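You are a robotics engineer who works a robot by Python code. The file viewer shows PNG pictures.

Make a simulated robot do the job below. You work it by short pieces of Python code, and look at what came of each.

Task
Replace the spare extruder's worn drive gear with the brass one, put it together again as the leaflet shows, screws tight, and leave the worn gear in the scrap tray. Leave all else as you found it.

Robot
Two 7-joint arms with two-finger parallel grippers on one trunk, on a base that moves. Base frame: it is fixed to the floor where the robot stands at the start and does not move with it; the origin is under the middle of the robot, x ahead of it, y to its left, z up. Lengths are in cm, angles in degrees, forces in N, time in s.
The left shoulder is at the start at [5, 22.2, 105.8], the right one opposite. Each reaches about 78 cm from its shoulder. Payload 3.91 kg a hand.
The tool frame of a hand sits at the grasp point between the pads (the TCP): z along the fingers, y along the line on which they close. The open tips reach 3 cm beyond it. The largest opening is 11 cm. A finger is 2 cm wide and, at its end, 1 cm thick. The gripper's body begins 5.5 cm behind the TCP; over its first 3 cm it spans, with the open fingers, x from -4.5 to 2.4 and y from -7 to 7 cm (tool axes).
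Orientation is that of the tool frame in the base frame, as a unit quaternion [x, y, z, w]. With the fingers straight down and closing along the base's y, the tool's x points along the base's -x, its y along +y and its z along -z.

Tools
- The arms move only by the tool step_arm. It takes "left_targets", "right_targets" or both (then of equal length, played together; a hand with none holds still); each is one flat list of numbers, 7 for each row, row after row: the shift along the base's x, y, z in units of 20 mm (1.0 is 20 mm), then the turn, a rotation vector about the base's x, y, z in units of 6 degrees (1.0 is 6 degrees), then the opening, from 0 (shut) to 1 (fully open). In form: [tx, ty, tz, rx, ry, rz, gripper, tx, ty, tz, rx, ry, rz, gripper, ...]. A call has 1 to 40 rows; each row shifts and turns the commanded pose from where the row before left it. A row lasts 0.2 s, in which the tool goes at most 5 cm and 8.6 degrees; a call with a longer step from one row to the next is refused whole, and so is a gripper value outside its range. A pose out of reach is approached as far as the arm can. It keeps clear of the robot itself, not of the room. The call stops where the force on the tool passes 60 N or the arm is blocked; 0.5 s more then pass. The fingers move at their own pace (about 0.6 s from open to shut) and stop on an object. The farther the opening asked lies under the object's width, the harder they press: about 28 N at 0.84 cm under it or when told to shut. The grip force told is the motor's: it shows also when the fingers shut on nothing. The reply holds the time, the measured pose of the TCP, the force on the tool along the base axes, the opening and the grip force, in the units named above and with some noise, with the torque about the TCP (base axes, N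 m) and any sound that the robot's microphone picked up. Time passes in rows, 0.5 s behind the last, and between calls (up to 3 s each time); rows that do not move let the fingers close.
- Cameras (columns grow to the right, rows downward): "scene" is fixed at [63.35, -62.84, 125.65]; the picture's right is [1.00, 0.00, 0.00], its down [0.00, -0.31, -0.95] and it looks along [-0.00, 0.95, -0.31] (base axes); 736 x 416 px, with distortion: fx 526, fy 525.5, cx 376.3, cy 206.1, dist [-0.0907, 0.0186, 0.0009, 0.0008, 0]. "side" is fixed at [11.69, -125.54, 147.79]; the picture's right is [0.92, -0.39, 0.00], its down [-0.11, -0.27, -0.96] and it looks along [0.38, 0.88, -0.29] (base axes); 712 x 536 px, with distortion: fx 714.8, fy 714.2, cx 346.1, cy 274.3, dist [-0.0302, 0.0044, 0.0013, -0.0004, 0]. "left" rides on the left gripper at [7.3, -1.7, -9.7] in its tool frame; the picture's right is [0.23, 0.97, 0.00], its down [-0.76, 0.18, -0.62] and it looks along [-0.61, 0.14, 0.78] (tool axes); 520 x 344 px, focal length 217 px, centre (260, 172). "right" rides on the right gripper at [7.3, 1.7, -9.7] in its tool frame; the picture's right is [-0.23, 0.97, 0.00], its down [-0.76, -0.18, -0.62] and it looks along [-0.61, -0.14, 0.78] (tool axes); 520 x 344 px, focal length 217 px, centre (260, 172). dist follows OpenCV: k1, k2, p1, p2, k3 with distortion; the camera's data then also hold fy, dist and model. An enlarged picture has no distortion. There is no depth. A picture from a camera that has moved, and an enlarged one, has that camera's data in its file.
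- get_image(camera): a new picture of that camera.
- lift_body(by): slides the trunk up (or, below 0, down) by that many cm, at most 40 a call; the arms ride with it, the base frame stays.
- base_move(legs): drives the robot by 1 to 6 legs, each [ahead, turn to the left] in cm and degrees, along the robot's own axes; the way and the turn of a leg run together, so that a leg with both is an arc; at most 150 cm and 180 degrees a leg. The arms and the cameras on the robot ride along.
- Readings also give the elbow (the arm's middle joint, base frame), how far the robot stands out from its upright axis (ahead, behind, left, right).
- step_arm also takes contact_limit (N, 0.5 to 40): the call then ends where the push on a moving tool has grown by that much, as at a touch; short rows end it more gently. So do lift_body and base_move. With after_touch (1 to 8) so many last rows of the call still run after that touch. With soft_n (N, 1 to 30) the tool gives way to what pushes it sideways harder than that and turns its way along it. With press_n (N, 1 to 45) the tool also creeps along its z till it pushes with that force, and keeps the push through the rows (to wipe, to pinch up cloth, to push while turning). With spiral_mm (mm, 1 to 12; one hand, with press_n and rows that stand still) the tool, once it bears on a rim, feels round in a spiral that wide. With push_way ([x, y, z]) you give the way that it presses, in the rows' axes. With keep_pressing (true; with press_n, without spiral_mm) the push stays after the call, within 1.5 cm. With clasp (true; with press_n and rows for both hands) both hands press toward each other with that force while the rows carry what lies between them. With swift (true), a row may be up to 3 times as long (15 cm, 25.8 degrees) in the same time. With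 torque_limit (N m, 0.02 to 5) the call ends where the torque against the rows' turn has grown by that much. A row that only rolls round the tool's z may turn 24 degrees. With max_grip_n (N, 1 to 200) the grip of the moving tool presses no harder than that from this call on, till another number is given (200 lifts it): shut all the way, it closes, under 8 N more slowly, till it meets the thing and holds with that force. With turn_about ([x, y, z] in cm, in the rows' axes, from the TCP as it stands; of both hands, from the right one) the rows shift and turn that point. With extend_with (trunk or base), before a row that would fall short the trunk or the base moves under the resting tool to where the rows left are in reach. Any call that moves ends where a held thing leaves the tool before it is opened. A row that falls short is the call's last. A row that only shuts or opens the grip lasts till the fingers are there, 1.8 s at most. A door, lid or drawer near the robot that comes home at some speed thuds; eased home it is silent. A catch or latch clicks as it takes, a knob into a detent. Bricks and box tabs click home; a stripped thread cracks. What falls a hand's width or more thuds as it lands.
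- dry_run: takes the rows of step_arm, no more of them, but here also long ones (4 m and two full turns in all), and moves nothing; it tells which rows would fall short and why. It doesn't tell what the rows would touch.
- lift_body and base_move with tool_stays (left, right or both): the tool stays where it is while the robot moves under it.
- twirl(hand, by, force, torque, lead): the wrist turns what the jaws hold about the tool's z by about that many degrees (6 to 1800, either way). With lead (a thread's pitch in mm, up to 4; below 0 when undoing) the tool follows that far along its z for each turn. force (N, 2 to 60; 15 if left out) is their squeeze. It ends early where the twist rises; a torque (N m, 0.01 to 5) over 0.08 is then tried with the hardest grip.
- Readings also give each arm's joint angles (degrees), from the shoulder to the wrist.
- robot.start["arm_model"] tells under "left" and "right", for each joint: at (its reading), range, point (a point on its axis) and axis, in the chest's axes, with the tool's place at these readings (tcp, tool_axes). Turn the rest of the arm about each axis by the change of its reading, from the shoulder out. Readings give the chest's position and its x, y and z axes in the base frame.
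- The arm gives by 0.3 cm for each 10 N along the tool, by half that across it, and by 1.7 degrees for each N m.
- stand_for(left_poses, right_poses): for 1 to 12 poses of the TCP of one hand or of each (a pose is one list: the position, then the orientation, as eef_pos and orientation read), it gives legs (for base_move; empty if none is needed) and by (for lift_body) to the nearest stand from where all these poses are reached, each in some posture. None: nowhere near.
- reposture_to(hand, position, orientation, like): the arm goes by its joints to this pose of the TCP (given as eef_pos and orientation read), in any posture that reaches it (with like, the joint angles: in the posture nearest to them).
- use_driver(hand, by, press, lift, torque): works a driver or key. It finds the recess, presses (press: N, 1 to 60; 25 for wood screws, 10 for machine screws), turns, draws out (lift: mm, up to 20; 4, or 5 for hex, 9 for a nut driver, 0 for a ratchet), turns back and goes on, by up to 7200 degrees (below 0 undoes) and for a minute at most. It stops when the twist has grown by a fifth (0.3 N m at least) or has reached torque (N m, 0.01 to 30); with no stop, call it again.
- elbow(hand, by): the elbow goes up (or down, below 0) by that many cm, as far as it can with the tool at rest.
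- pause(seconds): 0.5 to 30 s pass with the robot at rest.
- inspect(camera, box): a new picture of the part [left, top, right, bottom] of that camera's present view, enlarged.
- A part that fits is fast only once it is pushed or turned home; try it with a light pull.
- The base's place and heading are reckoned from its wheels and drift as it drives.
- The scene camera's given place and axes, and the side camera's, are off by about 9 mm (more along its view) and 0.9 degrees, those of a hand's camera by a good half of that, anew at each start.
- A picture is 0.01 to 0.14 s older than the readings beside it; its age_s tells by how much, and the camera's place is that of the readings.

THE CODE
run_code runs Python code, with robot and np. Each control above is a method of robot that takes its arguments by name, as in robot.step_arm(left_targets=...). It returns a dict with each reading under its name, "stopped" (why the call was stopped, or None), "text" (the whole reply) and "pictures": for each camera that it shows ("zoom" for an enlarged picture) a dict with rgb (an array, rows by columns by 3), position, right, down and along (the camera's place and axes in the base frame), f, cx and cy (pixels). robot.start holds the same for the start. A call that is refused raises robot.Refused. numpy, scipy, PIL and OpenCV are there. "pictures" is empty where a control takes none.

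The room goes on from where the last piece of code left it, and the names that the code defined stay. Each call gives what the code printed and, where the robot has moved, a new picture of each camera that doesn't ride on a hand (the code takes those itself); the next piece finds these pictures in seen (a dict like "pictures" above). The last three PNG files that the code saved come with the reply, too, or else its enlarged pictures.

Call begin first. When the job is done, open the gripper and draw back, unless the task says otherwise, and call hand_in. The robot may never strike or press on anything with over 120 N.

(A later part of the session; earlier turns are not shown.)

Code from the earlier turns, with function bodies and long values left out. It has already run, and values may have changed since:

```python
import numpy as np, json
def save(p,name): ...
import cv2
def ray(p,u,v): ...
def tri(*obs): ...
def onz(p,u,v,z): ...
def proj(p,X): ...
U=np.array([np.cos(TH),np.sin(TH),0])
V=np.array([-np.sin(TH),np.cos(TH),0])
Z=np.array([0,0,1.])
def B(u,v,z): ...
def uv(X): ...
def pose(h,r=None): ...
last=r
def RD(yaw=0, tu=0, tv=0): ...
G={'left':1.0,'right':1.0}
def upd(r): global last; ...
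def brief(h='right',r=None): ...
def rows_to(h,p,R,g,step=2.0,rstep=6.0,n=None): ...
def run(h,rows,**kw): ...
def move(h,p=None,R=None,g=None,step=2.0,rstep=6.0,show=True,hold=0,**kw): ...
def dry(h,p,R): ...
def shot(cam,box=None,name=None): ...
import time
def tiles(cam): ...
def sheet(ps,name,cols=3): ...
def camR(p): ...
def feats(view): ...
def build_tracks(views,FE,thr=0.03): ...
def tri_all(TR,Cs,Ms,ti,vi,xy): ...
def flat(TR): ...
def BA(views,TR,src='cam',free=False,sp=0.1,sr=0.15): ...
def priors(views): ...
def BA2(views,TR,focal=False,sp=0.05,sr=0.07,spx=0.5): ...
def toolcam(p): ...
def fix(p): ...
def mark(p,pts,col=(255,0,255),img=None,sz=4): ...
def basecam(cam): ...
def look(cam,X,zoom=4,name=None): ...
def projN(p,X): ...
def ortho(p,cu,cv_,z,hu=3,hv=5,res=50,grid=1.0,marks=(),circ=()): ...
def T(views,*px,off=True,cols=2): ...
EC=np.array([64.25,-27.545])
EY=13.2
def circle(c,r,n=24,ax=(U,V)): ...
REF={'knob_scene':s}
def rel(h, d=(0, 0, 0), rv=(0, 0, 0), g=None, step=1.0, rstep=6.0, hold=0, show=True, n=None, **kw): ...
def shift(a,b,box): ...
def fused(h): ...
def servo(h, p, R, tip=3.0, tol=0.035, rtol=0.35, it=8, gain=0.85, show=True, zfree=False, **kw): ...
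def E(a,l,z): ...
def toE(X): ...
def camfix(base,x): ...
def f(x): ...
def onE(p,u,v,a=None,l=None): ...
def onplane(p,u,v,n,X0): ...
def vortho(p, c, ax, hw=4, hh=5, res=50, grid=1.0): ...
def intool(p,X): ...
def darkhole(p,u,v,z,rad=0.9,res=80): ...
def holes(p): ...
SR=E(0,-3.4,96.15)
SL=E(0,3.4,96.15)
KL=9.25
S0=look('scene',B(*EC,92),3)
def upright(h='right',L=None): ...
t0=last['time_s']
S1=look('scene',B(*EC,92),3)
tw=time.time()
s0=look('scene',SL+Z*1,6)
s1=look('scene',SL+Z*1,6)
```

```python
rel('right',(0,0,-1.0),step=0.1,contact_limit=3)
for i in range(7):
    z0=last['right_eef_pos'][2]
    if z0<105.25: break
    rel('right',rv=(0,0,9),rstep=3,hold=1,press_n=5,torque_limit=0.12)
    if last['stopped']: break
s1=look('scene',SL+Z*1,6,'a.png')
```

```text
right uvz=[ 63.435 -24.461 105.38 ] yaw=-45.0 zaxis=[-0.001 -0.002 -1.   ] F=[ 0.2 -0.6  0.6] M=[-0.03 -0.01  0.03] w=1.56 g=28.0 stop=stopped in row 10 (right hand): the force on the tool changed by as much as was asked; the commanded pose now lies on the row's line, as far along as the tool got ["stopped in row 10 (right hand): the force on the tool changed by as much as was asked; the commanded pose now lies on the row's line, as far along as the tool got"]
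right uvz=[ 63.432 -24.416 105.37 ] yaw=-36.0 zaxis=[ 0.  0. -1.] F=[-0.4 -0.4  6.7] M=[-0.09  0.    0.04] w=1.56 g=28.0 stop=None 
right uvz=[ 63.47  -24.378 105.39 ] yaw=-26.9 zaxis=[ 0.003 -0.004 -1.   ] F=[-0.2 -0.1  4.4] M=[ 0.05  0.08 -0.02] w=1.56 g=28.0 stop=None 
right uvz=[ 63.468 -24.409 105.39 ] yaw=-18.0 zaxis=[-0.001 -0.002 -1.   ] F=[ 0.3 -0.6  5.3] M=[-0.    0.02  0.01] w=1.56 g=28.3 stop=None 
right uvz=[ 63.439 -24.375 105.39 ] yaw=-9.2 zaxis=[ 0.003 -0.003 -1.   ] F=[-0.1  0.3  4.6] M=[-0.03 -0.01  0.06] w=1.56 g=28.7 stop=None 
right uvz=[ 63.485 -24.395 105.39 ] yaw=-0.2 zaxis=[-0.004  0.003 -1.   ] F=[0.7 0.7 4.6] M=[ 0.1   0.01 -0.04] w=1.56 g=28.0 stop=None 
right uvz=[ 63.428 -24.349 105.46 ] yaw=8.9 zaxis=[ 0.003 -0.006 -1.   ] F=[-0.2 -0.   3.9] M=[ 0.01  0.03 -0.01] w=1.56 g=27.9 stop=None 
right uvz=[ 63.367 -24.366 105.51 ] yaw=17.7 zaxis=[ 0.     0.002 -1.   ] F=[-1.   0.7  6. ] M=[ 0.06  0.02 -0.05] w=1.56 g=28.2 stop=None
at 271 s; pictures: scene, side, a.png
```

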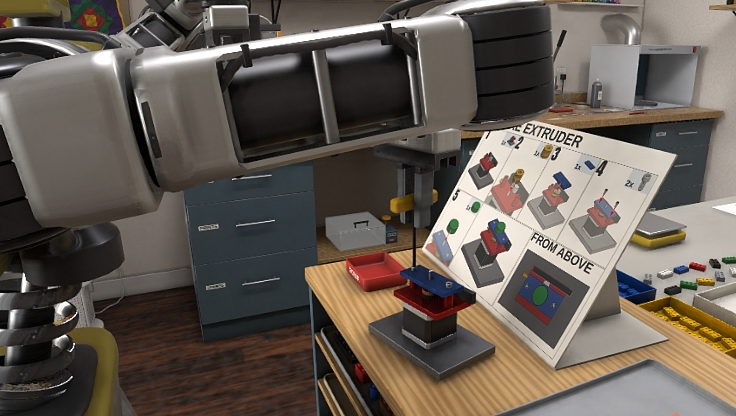

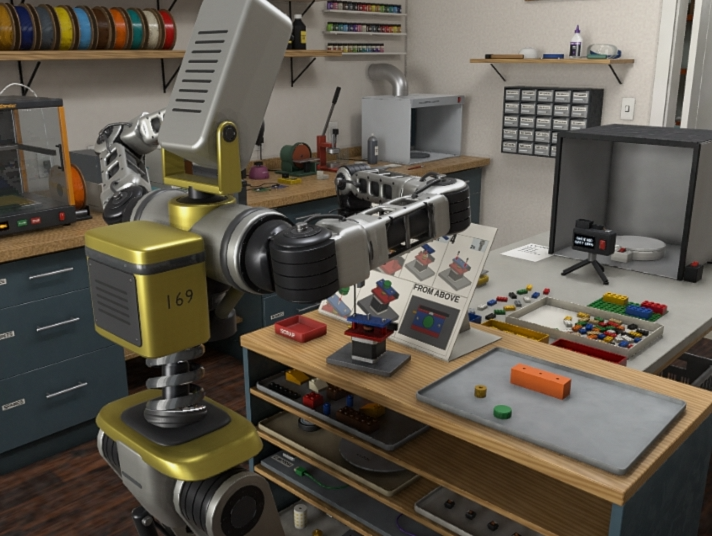

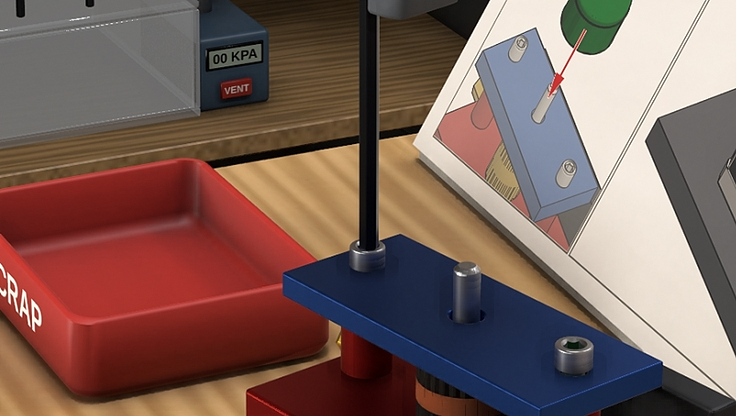

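```python
rel('right',(0,0,0.7),step=0.35,show=False)
move('right',SL+Z*(KL+0.7),RD(-45),show=False)
servo('right',SL+Z*(KL+0.5),RD(-45),tip=KL,tol=0.06,it=6,gain=0.6)
S0=look('scene',B(*EC,92),3)
for by in(-6,-8,-10,-15):
    try:
        r=upd(robot.use_driver(hand='right',by=by,press=10,lift=5)); brief(); break
    except robot.Refused as e: print(by,e)
s1=look('scene',SL+Z*1,6,'a.png')
```

```text
servo 2 it: err uvz [-0.04   0.036 -0.089] ang 0.18
right uvz=[ 63.44  -24.321 105.95 ] yaw=-44.9 zaxis=[ 0.001 -0.003 -1.   ] F=[0.2 0.1 0.3] M=[-0.01  0.05  0.03] w=1.56 g=28.2 stop=None 
right uvz=[ 63.423 -24.26  105.13 ] yaw=170.2 zaxis=[-0.006  0.008 -1.   ] F=[-0.   0.8 -1.1] M=[0.04 0.   0.02] w=1.56 g=28.4 stop=None ['turned: -5.0']
at 301 s; pictures: scene, side, a.png
```

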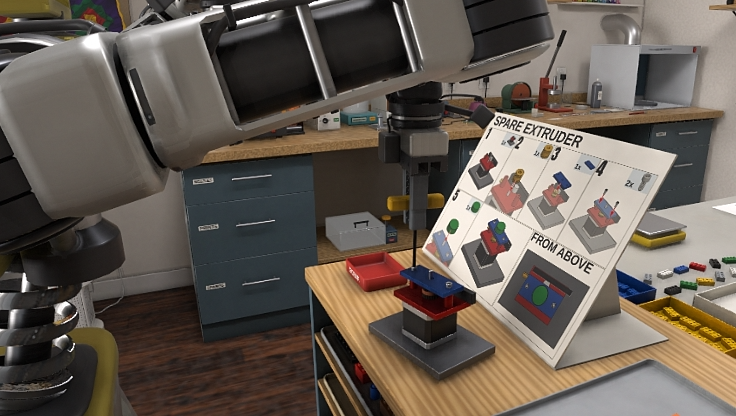

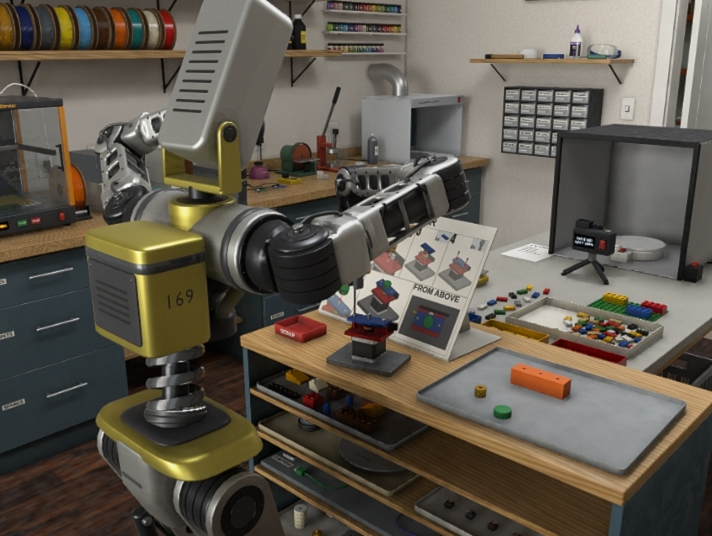

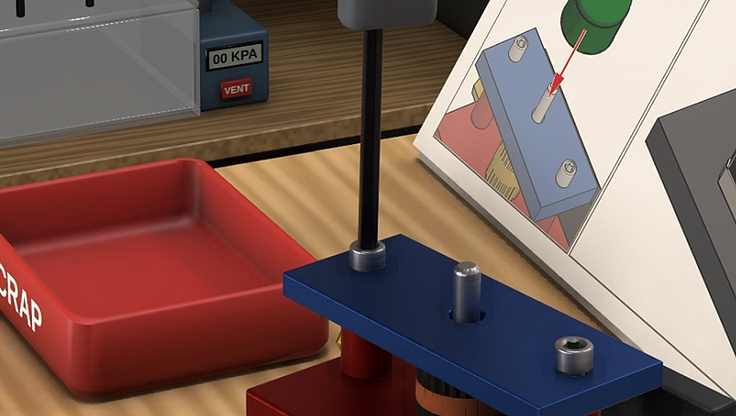

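```python
print(last['right_joint angles'])
def mom(h='right',n=3):
    return np.mean([upd(robot.pause(seconds=0.5))[h+'_moment'] for i in range(n)],0)
def yaw(h='right'):
    yt=pose(h)[1].apply([0,1,0]); return np.degrees(np.arctan2(-yt@U,yt@V))
for i in range(16):
    rel('right',rv=(0,0,2),hold=2,show=False)
    m_=mom(n=2); print(round(yaw(),1),uv(m_),uv(last['right_mean force']),last['right_eef_pos'][2],last['right_width'])
    if abs(m_[2])>1.0: break
S1=look('scene',B(*EC,92),3,'a.png')
print(shift(S0,S1,(190,240,330,330)),shift(S0,S1,(450,300,570,400)))
```

```text
[104.3, 5.4, -101.0, 83.5, -74.2, 82.0, 84.7]
172.3 [ 0.006  0.014 -0.02 ] [-0.163 -0.05   0.26 ] 105.13 1.56
174.2 [-0.022  0.037  0.   ] [ 0.067 -0.278 -0.24 ] 105.12 1.56
176.2 [-0.039  0.022  0.01 ] [-0.386 -0.705 -0.08 ] 105.19 1.56
178.2 [0.022 0.001 0.   ] [0.12  0.232 0.33 ] 105.19 1.56
-179.8 [0.013 0.005 0.01 ] [ 0.053 -0.131  0.2  ] 105.19 1.56
-177.8 [-0.046  0.02  -0.04 ] [-0.122 -0.698  0.14 ] 105.19 1.56
-175.8 [-0.079  0.121 -0.02 ] [-1.964 -0.992 -0.58 ] 105.19 1.56
-173.8 [-0.159  0.111 -0.025] [-0.69  -1.804 -1.39 ] 105.24 1.56
-171.8 [-0.084  0.046 -0.02 ] [-0.697 -1.105 -0.14 ] 105.24 1.56
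-169.9 [ 0.063  0.136 -0.03 ] [-1.659  0.802 -0.07 ] 105.24 1.56
-167.8 [ 0.036  0.11  -0.04 ] [-0.593  0.241  0.02 ] 105.23 1.56
-165.8 [0.027 0.064 0.01 ] [-0.808  0.452 -0.44 ] 105.23 1.56
-163.8 [-0.006  0.024 -0.03 ] [-0.343 -0.322 -2.64 ] 105.32 1.56
-161.9 [-0.059 -0.127  0.01 ] [ 1.619 -0.459 -0.36 ] 105.32 1.56
-159.9 [-0.197 -0.041  0.   ] [ 0.998 -2.64   0.16 ] 105.17 1.56
-157.8 [ 0.049 -0.102 -0.005] [ 0.985 -0.06  -2.73 ] 105.25 1.56
[ 0.004 -0.016  0.993] [-0.004 -0.002  0.999]
at 329 s; pictures: scene, side, a.png
```

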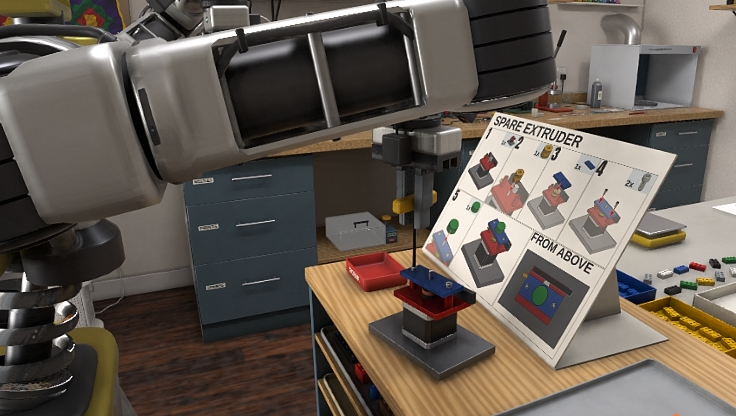

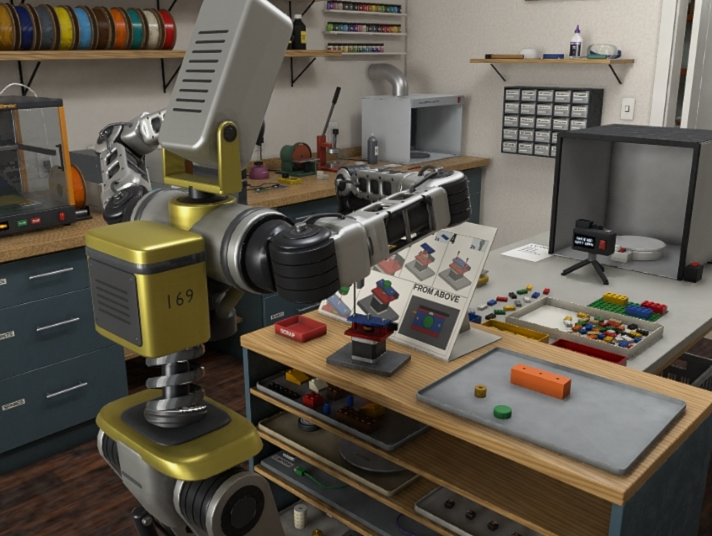

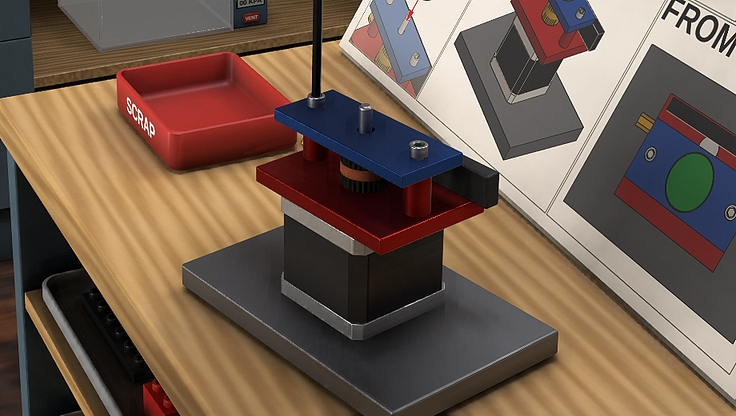

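```python
rel('right',rv=(0,0,215),rstep=8,hold=1,press_n=3,torque_limit=0.4)
print(last['right_joint angles'])
rel('right',(0,0,1.5),step=0.3,contact_limit=8)
s1=look('scene',E(0,0,96.5),6,'a.png')
```

```text
right uvz=[ 63.328 -24.252 105.21 ] yaw=57.0 zaxis=[ 0.011  0.004 -1.   ] F=[ 0.2 -0.2  2.7] M=[-0.03 -0.05  0.  ] w=1.56 g=28.3 stop=None 
[94.0, 6.2, -88.1, 84.1, -86.7, 92.4, -159.8]
right uvz=[ 63.272 -24.359 106.59 ] yaw=57.2 zaxis=[ 0.009  0.005 -1.   ] F=[ 0.  -1.  -0.2] M=[ 0.   -0.02 -0.05] w=1.56 g=28.1 stop=None
at 336 s; pictures: scene, side, a.png
```

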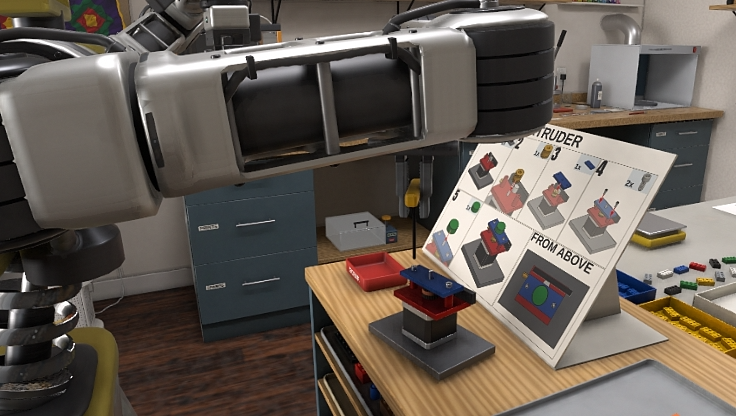

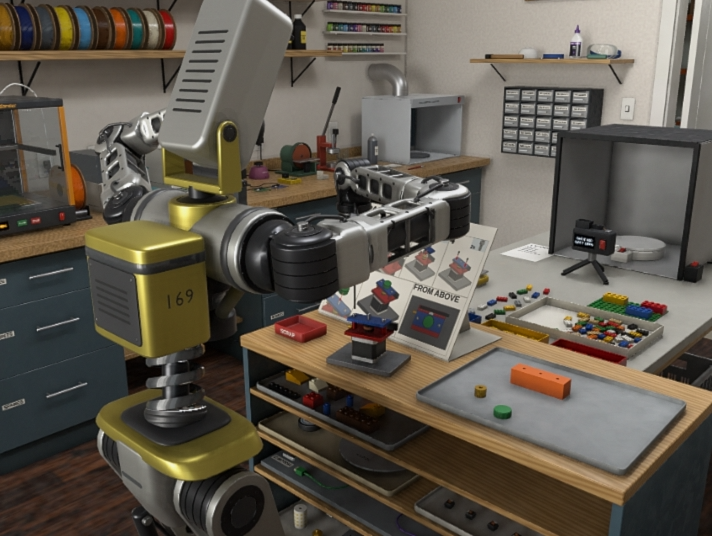

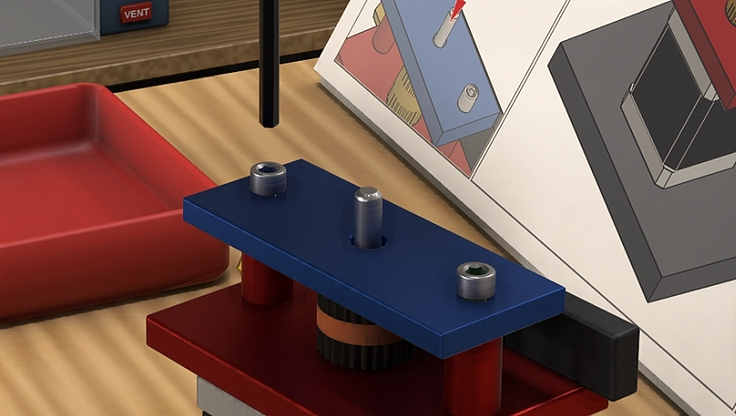

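```python
move('right',SL+Z*(KL+4),RD(1.3),show=False)
move('right',B(76.4,-60.6,109),RD(1.3),show=False)
move('right',B(76.45,-60.6,89.32+KL+2.2),RD(1.3),step=1.5,hold=1)
def descend(h,meas,R,zend,dz=0.2,gain=0.7,L=3.0,verbose=True,maxc=0.25,lim=3):
    # meas() -> (lateral error in base axes, picture); tool kept at R; steps down to TCP height zend
    for i in range(40):
        e,p=meas(); t,Rc=p['tcp2'],p['R2']; rv=(R*Rc.inv()).as_rotvec()
        if verbose: print(f' z={t[2]:.2f} err={uv(e)[:2]} tilt={np.degrees(uv(rv)).round(2)}')
        if t[2]<zend+0.04: break
        d=np.array([e[0],e[1],0])*gain; n=np.linalg.norm(d)
        if n>maxc: d*=maxc/n
        rv=rv*(0.5 if np.degrees(np.linalg.norm(rv))>0.5 else 0)
        d=d-np.cross(rv,Rc.apply([0,0,L])); d[2]=-min(dz,max(t[2]-zend,0.08))
        r=run(h,[list(d/2)+list(np.degrees(rv)/6)+[G[h]],[0]*6+[G[h]]],contact_limit=lim)
        if r['stopped']: print('touch'); brief(h); break
    return e,p
KT=np.array([-0.03,-0.04,KL])
def m_keyhole():
    p=look('right',B(76.4,-60.6,89.32),3); l,r_,dl,dr=holes(p); m=B(*(l+r_)/2,89.32)
    return m-(p['tcp2']+p['R2'].apply(KT)),p
e,p=descend('right',m_keyhole,RD(1.3),89.32+KL+0.25,L=KL)
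s=look('side',B(76.4,-60.6,90),6)
sheet([p,s],'a.png',2)
```

```text
right uvz=[ 76.419 -60.466 100.78 ] yaw=1.1 zaxis=[-0.    0.01 -1.  ] F=[-0.  -0.5 -0.2] M=[-0.03  0.    0.01] w=1.56 g=28.7 stop=None 
 z=100.81 err=[-0.033 -0.04 ] tilt=[-0.57 -0.1   0.14]
 z=100.72 err=[ 0.101 -0.091] tilt=[-0.02  0.16  0.07]
 z=100.52 err=[ 0.035 -0.064] tilt=[-0.04  0.13 -0.  ]
 z=100.40 err=[ 0.031 -0.066] tilt=[-0.03  0.08  0.01]
 z=100.17 err=[ 0.055 -0.032] tilt=[-0.05  0.08 -0.02]
 z=100.01 err=[-0.016 -0.008] tilt=[-0.07  0.13 -0.01]
 z=99.77 err=[0.013 0.073] tilt=[-0.03  0.12 -0.03]
 z=99.55 err=[-0.027 -0.019] tilt=[-0.04  0.11  0.03]
 z=99.38 err=[-0.019 -0.021] tilt=[-0.05  0.13  0.01]
 z=99.18 err=[-0.014  0.046] tilt=[-0.01  0.17  0.01]
 z=98.92 err=[-0.019  0.058] tilt=[-0.03  0.12  0.03]
 z=98.87 err=[ 0.071 -0.082] tilt=[-0.02  0.14 -0.04]
 z=98.80 err=[-0.021  0.06 ] tilt=[-0.08  0.12  0.08]
at 352 s; pictures: scene, side, a.png
```

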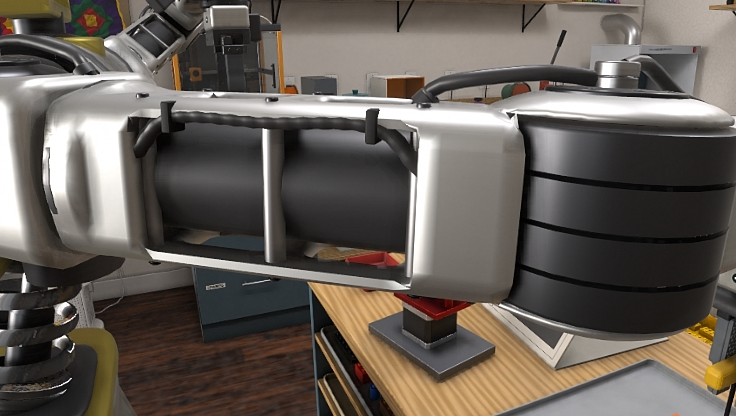

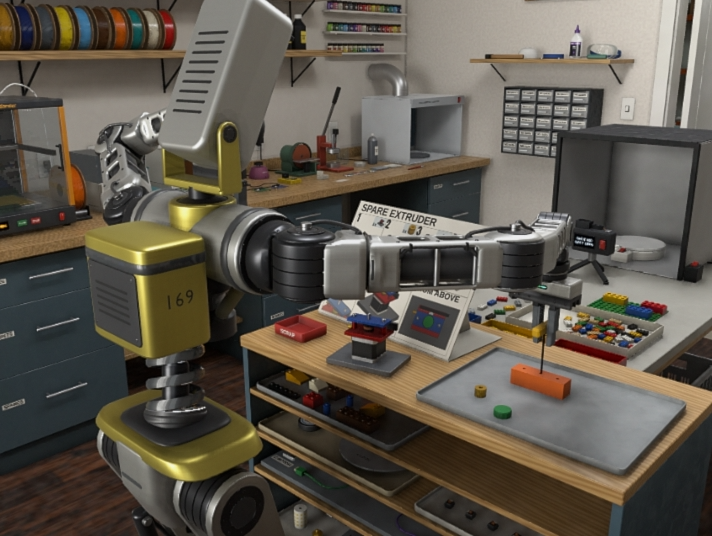

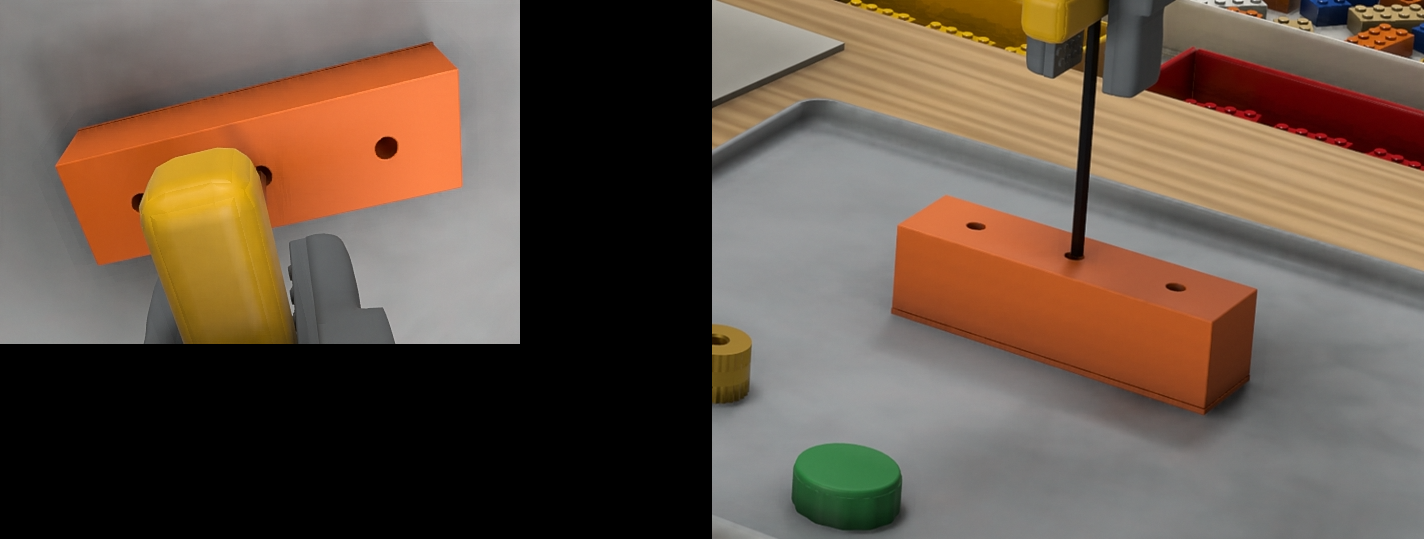

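```python
def m_keyhole():
    p=look('right',B(76.4,-60.6,89.32),3); l,dl=darkhole(p,76.3,-57.15,89.32); m=B(l[0]+0.06,l[1]-3.53,89.32)
    return m-(p['tcp2']+p['R2'].apply(KT)),p
rel('right',(0,0,0.9),step=0.45,show=False)
e,p=descend('right',m_keyhole,RD(1.3),89.32+KL-0.5,L=KL,gain=0.5,dz=0.18)
s=look('side',B(76.4,-60.6,90),6)
sheet([p,s],'a.png',2); brief()
```

```text
z=99.63 err=[0.115 0.091] tilt=[0.01 0.09 0.05]
 z=99.49 err=[-0.009  0.127] tilt=[-0.04  0.03  0.01]
 z=99.30 err=[0.013 0.041] tilt=[-0.03  0.09  0.03]
 z=99.13 err=[0.024 0.035] tilt=[-0.07  0.12  0.02]
 z=98.96 err=[-0.072  0.041] tilt=[-0.08  0.11 -0.01]
 z=98.68 err=[-0.108 -0.034] tilt=[-0.04  0.14  0.02]
 z=98.62 err=[ 0.012 -0.021] tilt=[ 0.02  0.19 -0.01]
 z=98.48 err=[ 0.12  -0.012] tilt=[0.01 0.2  0.01]
 z=98.25 err=[ 0.058 -0.028] tilt=[0.2  0.03 0.12]
 z=98.03 err=[ 0.01  -0.031] tilt=[0.1  0.01 0.07]
right uvz=[ 76.47  -60.423  97.99 ] yaw=1.2 zaxis=[-0.    -0.002 -1.   ] F=[-0.4 -0.9  0.3] M=[-0.1   0.03 -0.01] w=1.56 g=28.2 stop=None
at 359 s; pictures: scene, side, a.png
```

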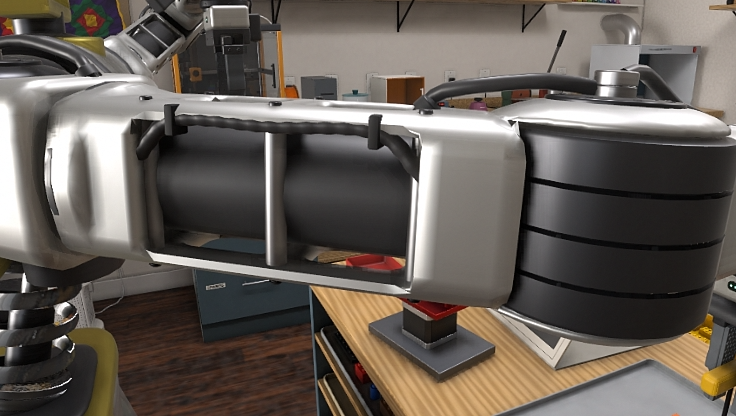

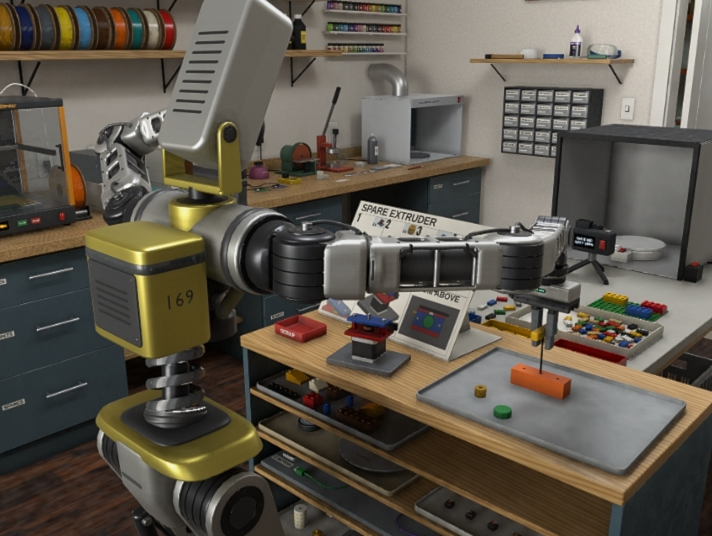

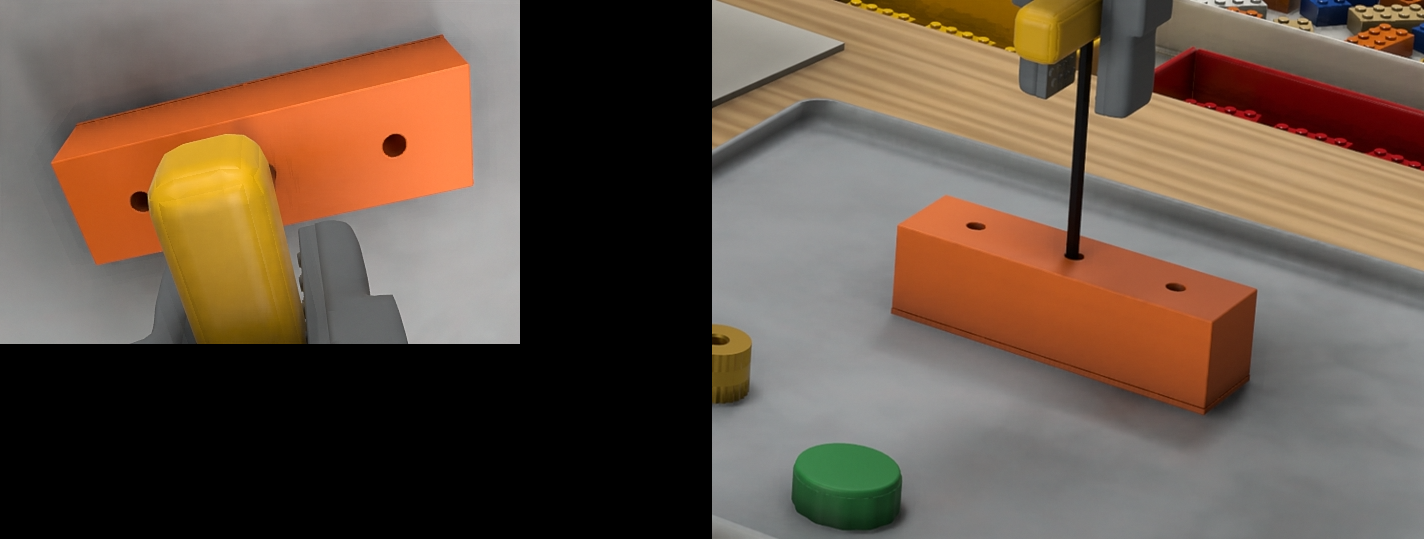

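```python
rel('right',(0,0,-2.4),step=0.2,contact_limit=5)
rel('right',g=0.33,hold=2)
rel('right',(0,0,6),step=1,show=False)
move('right',B(72,-56,106),RD(0),show=False)
from scipy.ndimage import map_coordinates, gaussian_filter
def fitcircle(p,u,v,z,rr,search=0.3,arc=105,dr=0.03,res=150,chan=None):
    half=rr+search+0.25
    im=ortho(p,u,v,z,half,half,res,grid=0); f_=gaussian_filter(im.astype(float),(1,1,0))
    if chan is not None: f_=chan(f_)[...,None]
    cam=uv(p['position']); a0=np.arctan2(v-cam[1],u-cam[0]); A=a0+np.radians(np.linspace(-arc,arc,60))
    def score(c,r):
        o=[]
        for s in(-0.018,0.018):
            uu=c[...,0,None]+(r+s)*np.cos(A);vv=c[...,1,None]+(r+s)*np.sin(A)
            o.append(np.stack([map_coordinates(f_[...,k],[(u+half-uu)*res-.5,(v+half-vv)*res-.5],order=1,mode='nearest') for k in range(f_.shape[2])],-1))
        return np.sqrt(np.linalg.norm(o[0]-o[1],axis=-1)).mean(-1)
    best=(-1,)
    c0=np.array([u,v])
    for st,n in((0.02,int(search/0.02)),(0.005,5)):
        g=np.stack(np.meshgrid(np.arange(-n,n+1)*st,np.arange(-n,n+1)*st),-1).reshape(-1,2)+c0
        for r in (np.arange(rr-dr,rr+dr+1e-6,0.01) if st<0.01 else [rr]):
            s=score(g,r);k=s.argmax()
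            if s[k]>best[0]: best=(s[k],g[k],r)
        c0=best[1]
    return best[1],best[2],best[0]
blue=lambda f:(f[...,2]-f[...,0])/(f[...,2]+f[...,0]+20)*200
move('right',SR+Z*6,RD(EY),g=0.2,show=False)
move('right',SR+Z*4.5,RD(EY),hold=1)
p=look('right',SR,5)
c,r_,sc_=fitcircle(p,*uv(SR)[:2],96.25,0.42,chan=blue); print(c,r_,sc_,toE(B(*c,0)))
sheet([p,ortho(p,*c,96.25,1,1,170,grid=0.5,circ=[(*c,r_)])],'a.png',2)
```

```text
right uvz=[ 76.474 -60.413  95.83 ] yaw=1.2 zaxis=[ 0.003  0.004 -1.   ] F=[ 0.8 -1.   0. ] M=[-0.04  0.02  0.  ] w=1.56 g=28.0 stop=None 
right uvz=[ 76.478 -60.404  95.83 ] yaw=1.2 zaxis=[ 0.003  0.004 -1.   ] F=[ 0.1 -0.1 -0.2] M=[-0.02  0.01  0.  ] w=3.62 g=0.1 stop=None 
right uvz=[ 65.208 -30.829 100.62 ] yaw=13.4 zaxis=[ 0.  0. -1.] F=[-0.3 -0.4  0.1] M=[-0.01  0.01  0.01] w=2.21 g=0.1 stop=None 
[ 65.011 -30.88 ] 0.41000000000000003 8.947112956954555 [-0.02  -3.421  0.   ]
at 369 s; pictures: scene, side, a.png
```

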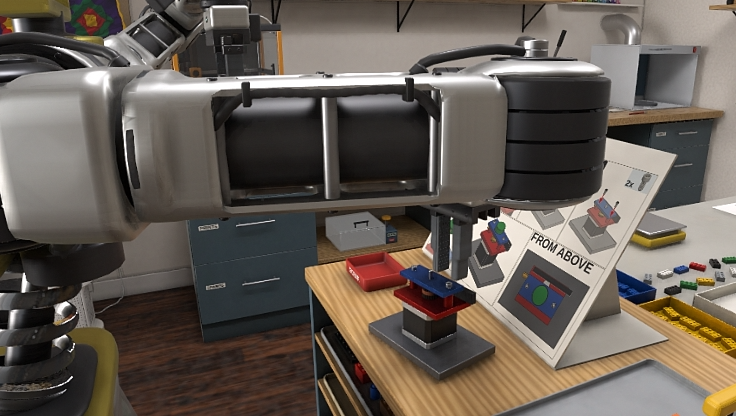

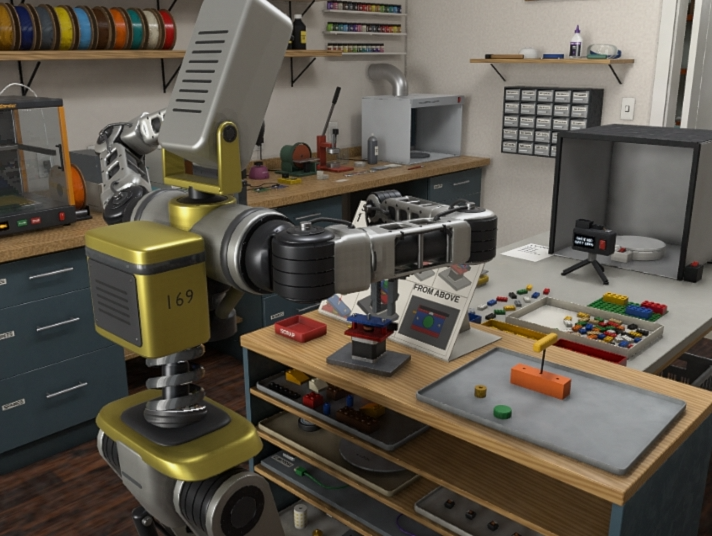

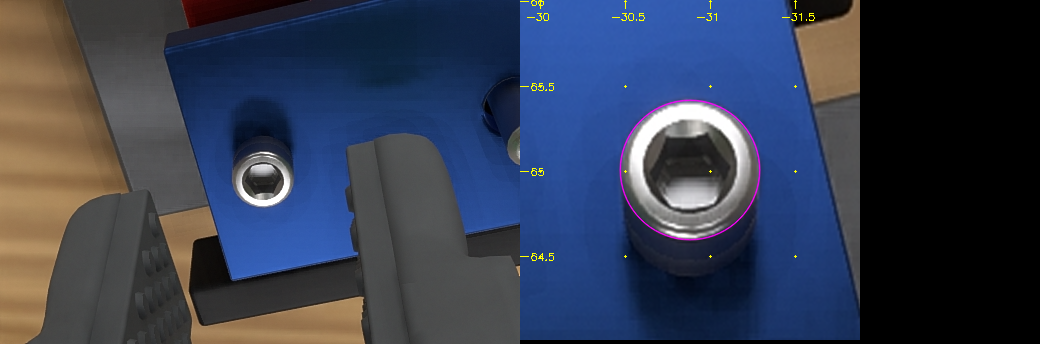

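```python
def m_screw(X,z):
    def f():
        p=look('right',X,5); c,r_,sc_=fitcircle(p,*uv(X)[:2],z,0.41,chan=blue)
        return B(*c,z)-(p['tcp2']+p['R2'].apply([0,0,3])),p
    return f
e,p=descend('right',m_screw(SR,96.25),RD(EY),98.85,gain=0.5,dz=0.2)
s0=look('scene',SR,6)
r=upd(robot.twirl(hand='right',by=-720,force=15,lead=-0.8)); brief()
s1=look('scene',SR,6); p1=look('right',SR,5)
sheet([s0,s1,p,p1],'a.png',2)
```

```text
z=100.60 err=[-0.118 -0.018] tilt=[ 0.04  0.   -0.19]
 z=100.44 err=[0.015 0.05 ] tilt=[-0.02  0.03 -0.12]
 z=100.27 err=[ 0.069 -0.131] tilt=[-0.03 -0.07 -0.2 ]
 z=99.91 err=[-0.091 -0.098] tilt=[-0.   -0.01 -0.19]
 z=99.75 err=[-0.031 -0.012] tilt=[-0.03  0.02 -0.11]
 z=99.67 err=[-0.02   0.114] tilt=[ 0.01  0.02 -0.11]
 z=99.56 err=[ 0.034 -0.025] tilt=[-0.03 -0.03 -0.16]
 z=99.38 err=[ 0.046 -0.016] tilt=[ 0.02  0.   -0.16]
 z=99.18 err=[ 0.048 -0.014] tilt=[-0.01 -0.01 -0.15]
 z=98.89 err=[ 0.022 -0.005] tilt=[-0.01 -0.01 -0.12]
right uvz=[ 64.951 -30.742  99.08 ] yaw=14.5 zaxis=[-0.002 -0.004 -1.   ] F=[-0.1 -0.3  0.3] M=[0. 0. 0.] w=1.49 g=0.1 stop=None ['fingers rolled: -720.0', 'strokes: 5']
at 425 s; pictures: scene, side, a.png
```

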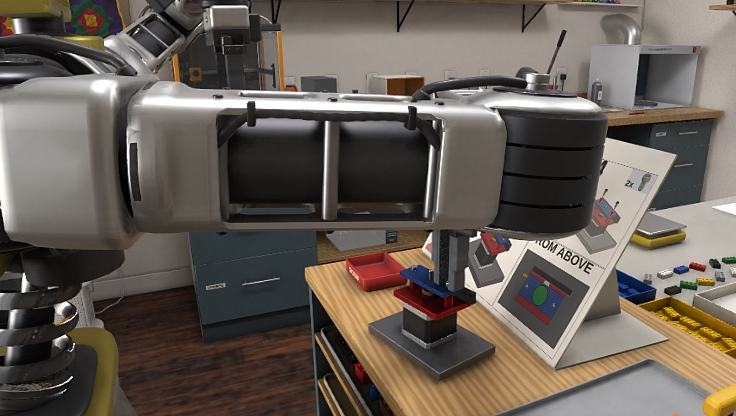

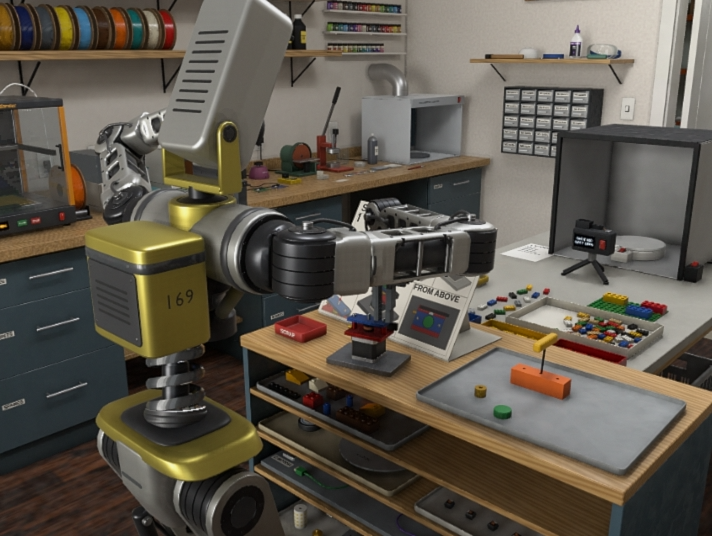

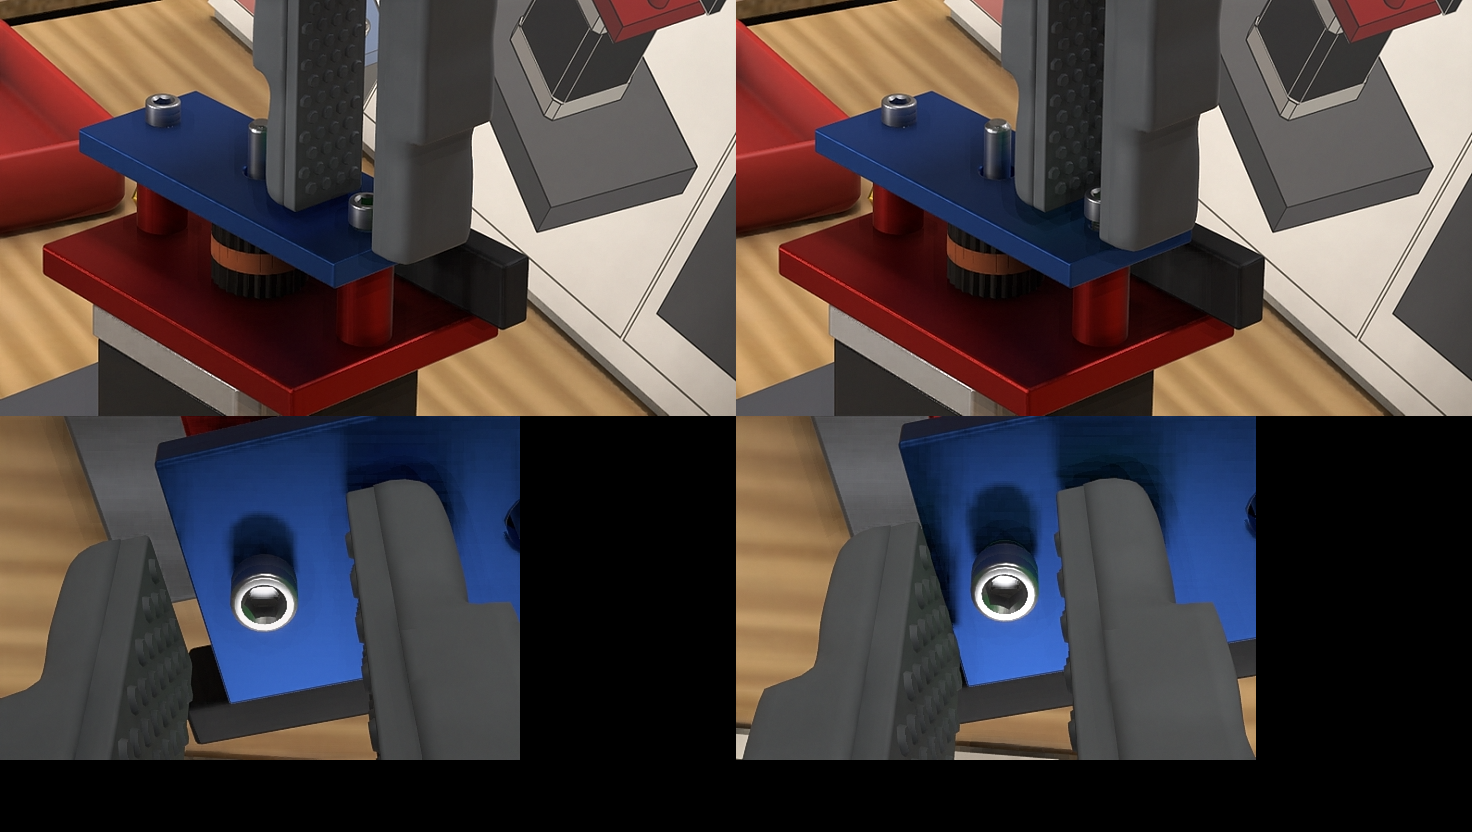

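```python
rel('right',(0,0,0.6),step=0.3,show=False,g=0.18)
e,p=descend('right',m_screw(SR,96.40),RD(EY),98.85,gain=0.5,dz=0.17)
tw=time.time()
r=upd(robot.twirl(hand='right',by=-1800,force=15,lead=-0.8)); brief(); print(time.time()-tw)
s1=look('scene',SR,6); p1=look('right',SR,5)
sheet([s1,p1],'a.png',2)
```

```text
z=99.76 err=[ 0.053 -0.089] tilt=[ 0.18  0.02 -1.34]
 z=99.53 err=[ 0.015 -0.109] tilt=[ 0.2  -0.02 -0.78]
 z=99.26 err=[-0.042  0.01 ] tilt=[ 0.29  0.01 -0.31]
 z=99.25 err=[-0.01   0.008] tilt=[ 0.27  0.07 -0.3 ]
 z=99.10 err=[0.137 0.061] tilt=[ 0.21  0.06 -0.3 ]
 z=98.79 err=[-0.01  -0.051] tilt=[ 0.24  0.01 -0.3 ]
right uvz=[ 64.898 -30.817  99.36 ] yaw=43.7 zaxis=[-0.004  0.001 -1.   ] F=[0.5 0.1 0.6] M=[-0.04 -0.02 -0.03] w=0.73 g=23.6 stop=it has come off its thread and is still held ['fingers rolled: -390.0', 'strokes: 3', 'stopped: it has come off its thread and is still held']
29.77721071243286
at 456 s; pictures: scene, side, a.png
```

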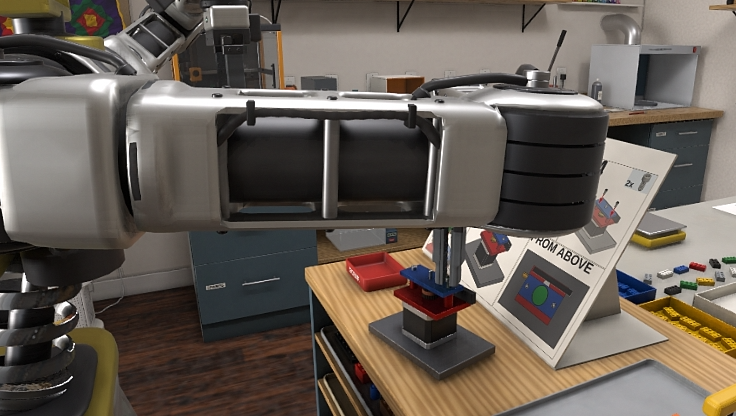

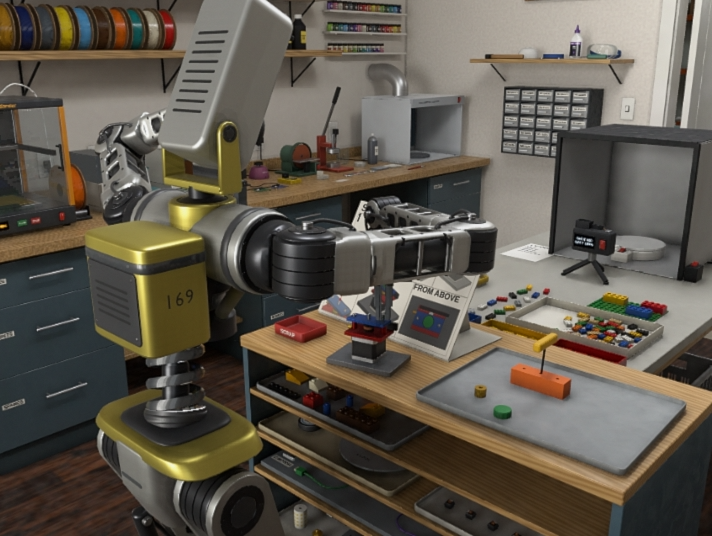

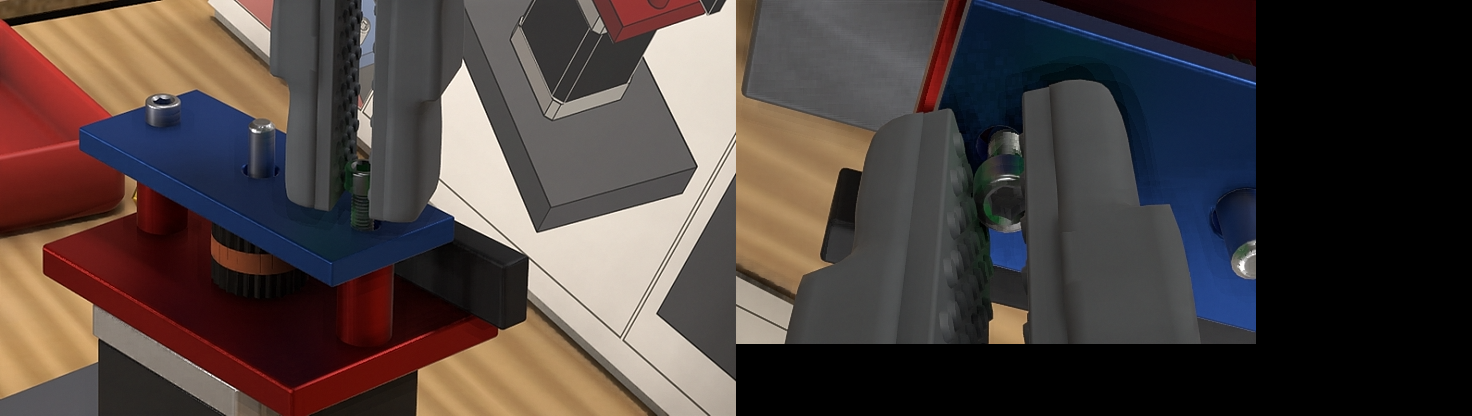

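```python
G['right']=0.0
rel('right',(0,0,1.0),step=0.2,contact_limit=5)
rel('right',(0,0,1.5),step=0.5,contact_limit=5)
def inhand_views(yaws,X,L=4.0):
    out=[]
    for yw in yaws:
        move('right',X,RD(yw),hold=2,show=False)
        t,R=fused('right'); s=look('scene',X-Z*3,6); s['hand']=(t,R); out.append(s)
    return out
def crop(im,c,w,h,k=3):
    x,y=int(c[0]-w/2),int(c[1]-h/2); return cv2.resize(np.asarray(im)[y:y+h,x:x+w],None,fx=k,fy=k,interpolation=cv2.INTER_CUBIC)
TV=inhand_views([67,-23],SR+Z*5.5)
p1=shot('right',[217,115,303,172]); REF['scrR_hand']=p1
ims=[crop(mark(s,[s['hand'][0]+s['hand'][1].apply([0,0,z]) for z in(2,3,4)],sz=2),proj(s,s['hand'][0]-Z*3),170,170) for s in TV]
sheet(ims+[mark(toolcam(p1),[[0,0,z] for z in(2.3,3,4)])],'a.png',3)
```

```text
right uvz=[ 65.013 -30.725 100.49 ] yaw=43.7 zaxis=[-0.006  0.001 -1.   ] F=[-0.3  0.4  0.1] M=[-0.    0.02  0.  ] w=0.73 g=23.3 stop=None 
right uvz=[ 65.005 -30.743 101.84 ] yaw=43.7 zaxis=[-0.004  0.001 -1.   ] F=[-0.2 -0.7  0.7] M=[0.02 0.01 0.04] w=0.73 g=23.3 stop=None
at 463 s; pictures: scene, side, a.png
```

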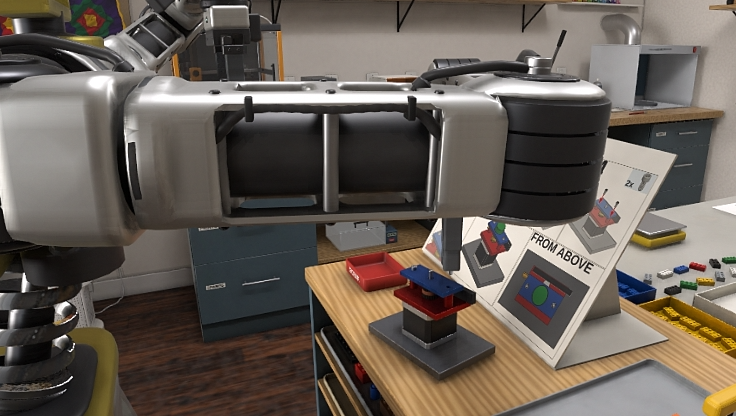

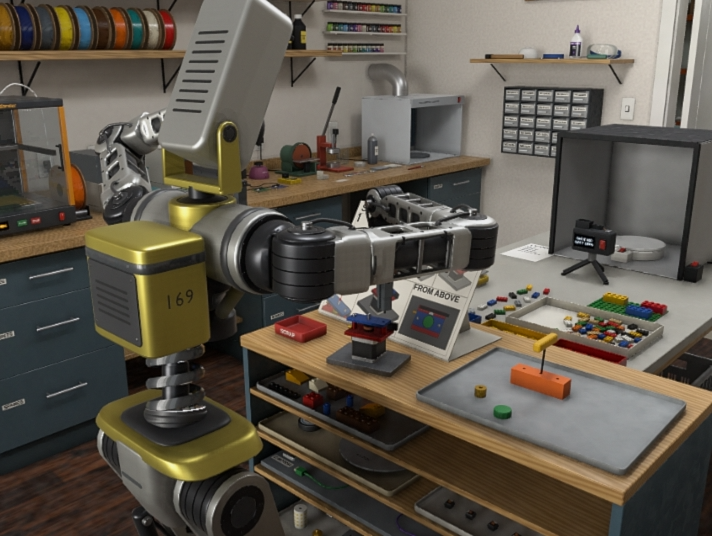

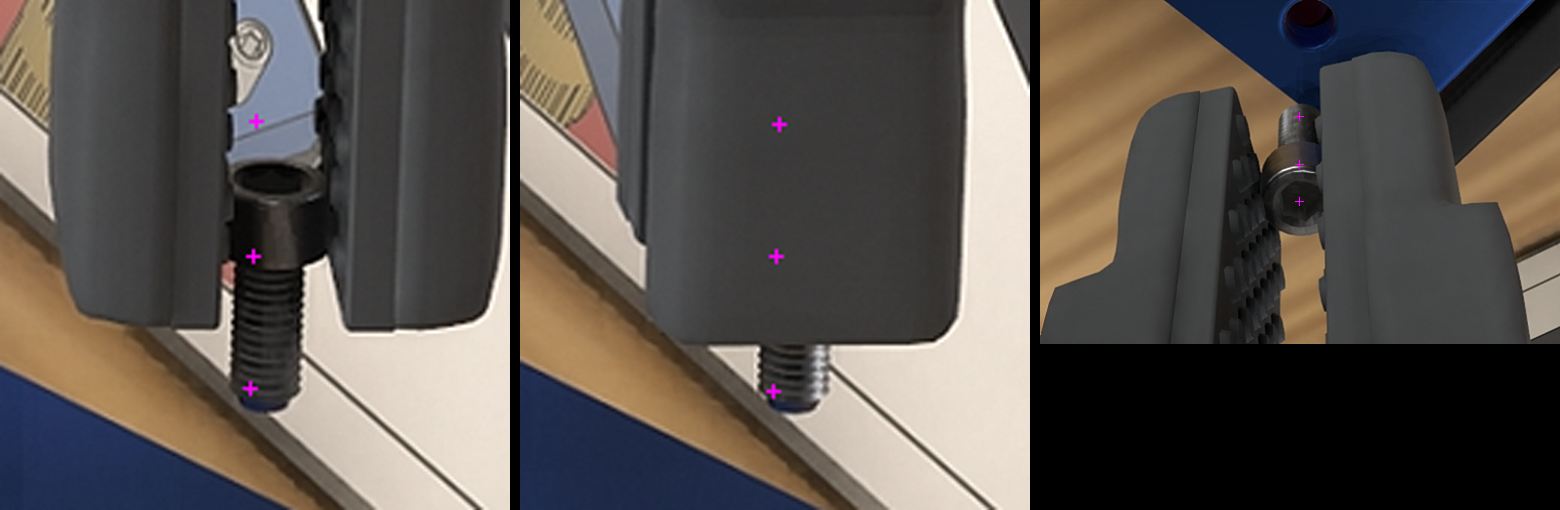

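```python
HR=B(76.5,-64.15,89.32); HL=B(76.4,-57.1,89.32)
move('right',SR+Z*9,RD(-90),show=False)
move('right',B(70,-58,106),RD(-135),show=False)
print(last['right_joint angles'])
rel('right',rv=(0,0,-135),rstep=8,show=False)
print(dry('right',HR+Z*4,RD(90)))
move('right',HR+Z*14,RD(90),hold=1); print(last['right_joint angles'])
a=fix(shot('right')); s=look('side',HR+Z*6,4)
sheet([a,s],'a.png',2)
```

```text
[90.0, 50.7, -82.2, 85.9, -91.1, 97.7, -10.7]
every row is in reach
right uvz=[ 76.426 -63.956 103.41 ] yaw=90.3 zaxis=[-0.002 -0.004 -1.   ] F=[ 0.2 -0.6 -0.2] M=[ 0.02  0.   -0.02] w=0.73 g=23.4 stop=None 
[87.1, 43.0, -81.5, 59.2, -95.5, 94.5, 104.9]
at 474 s; pictures: scene, side, a.png
```

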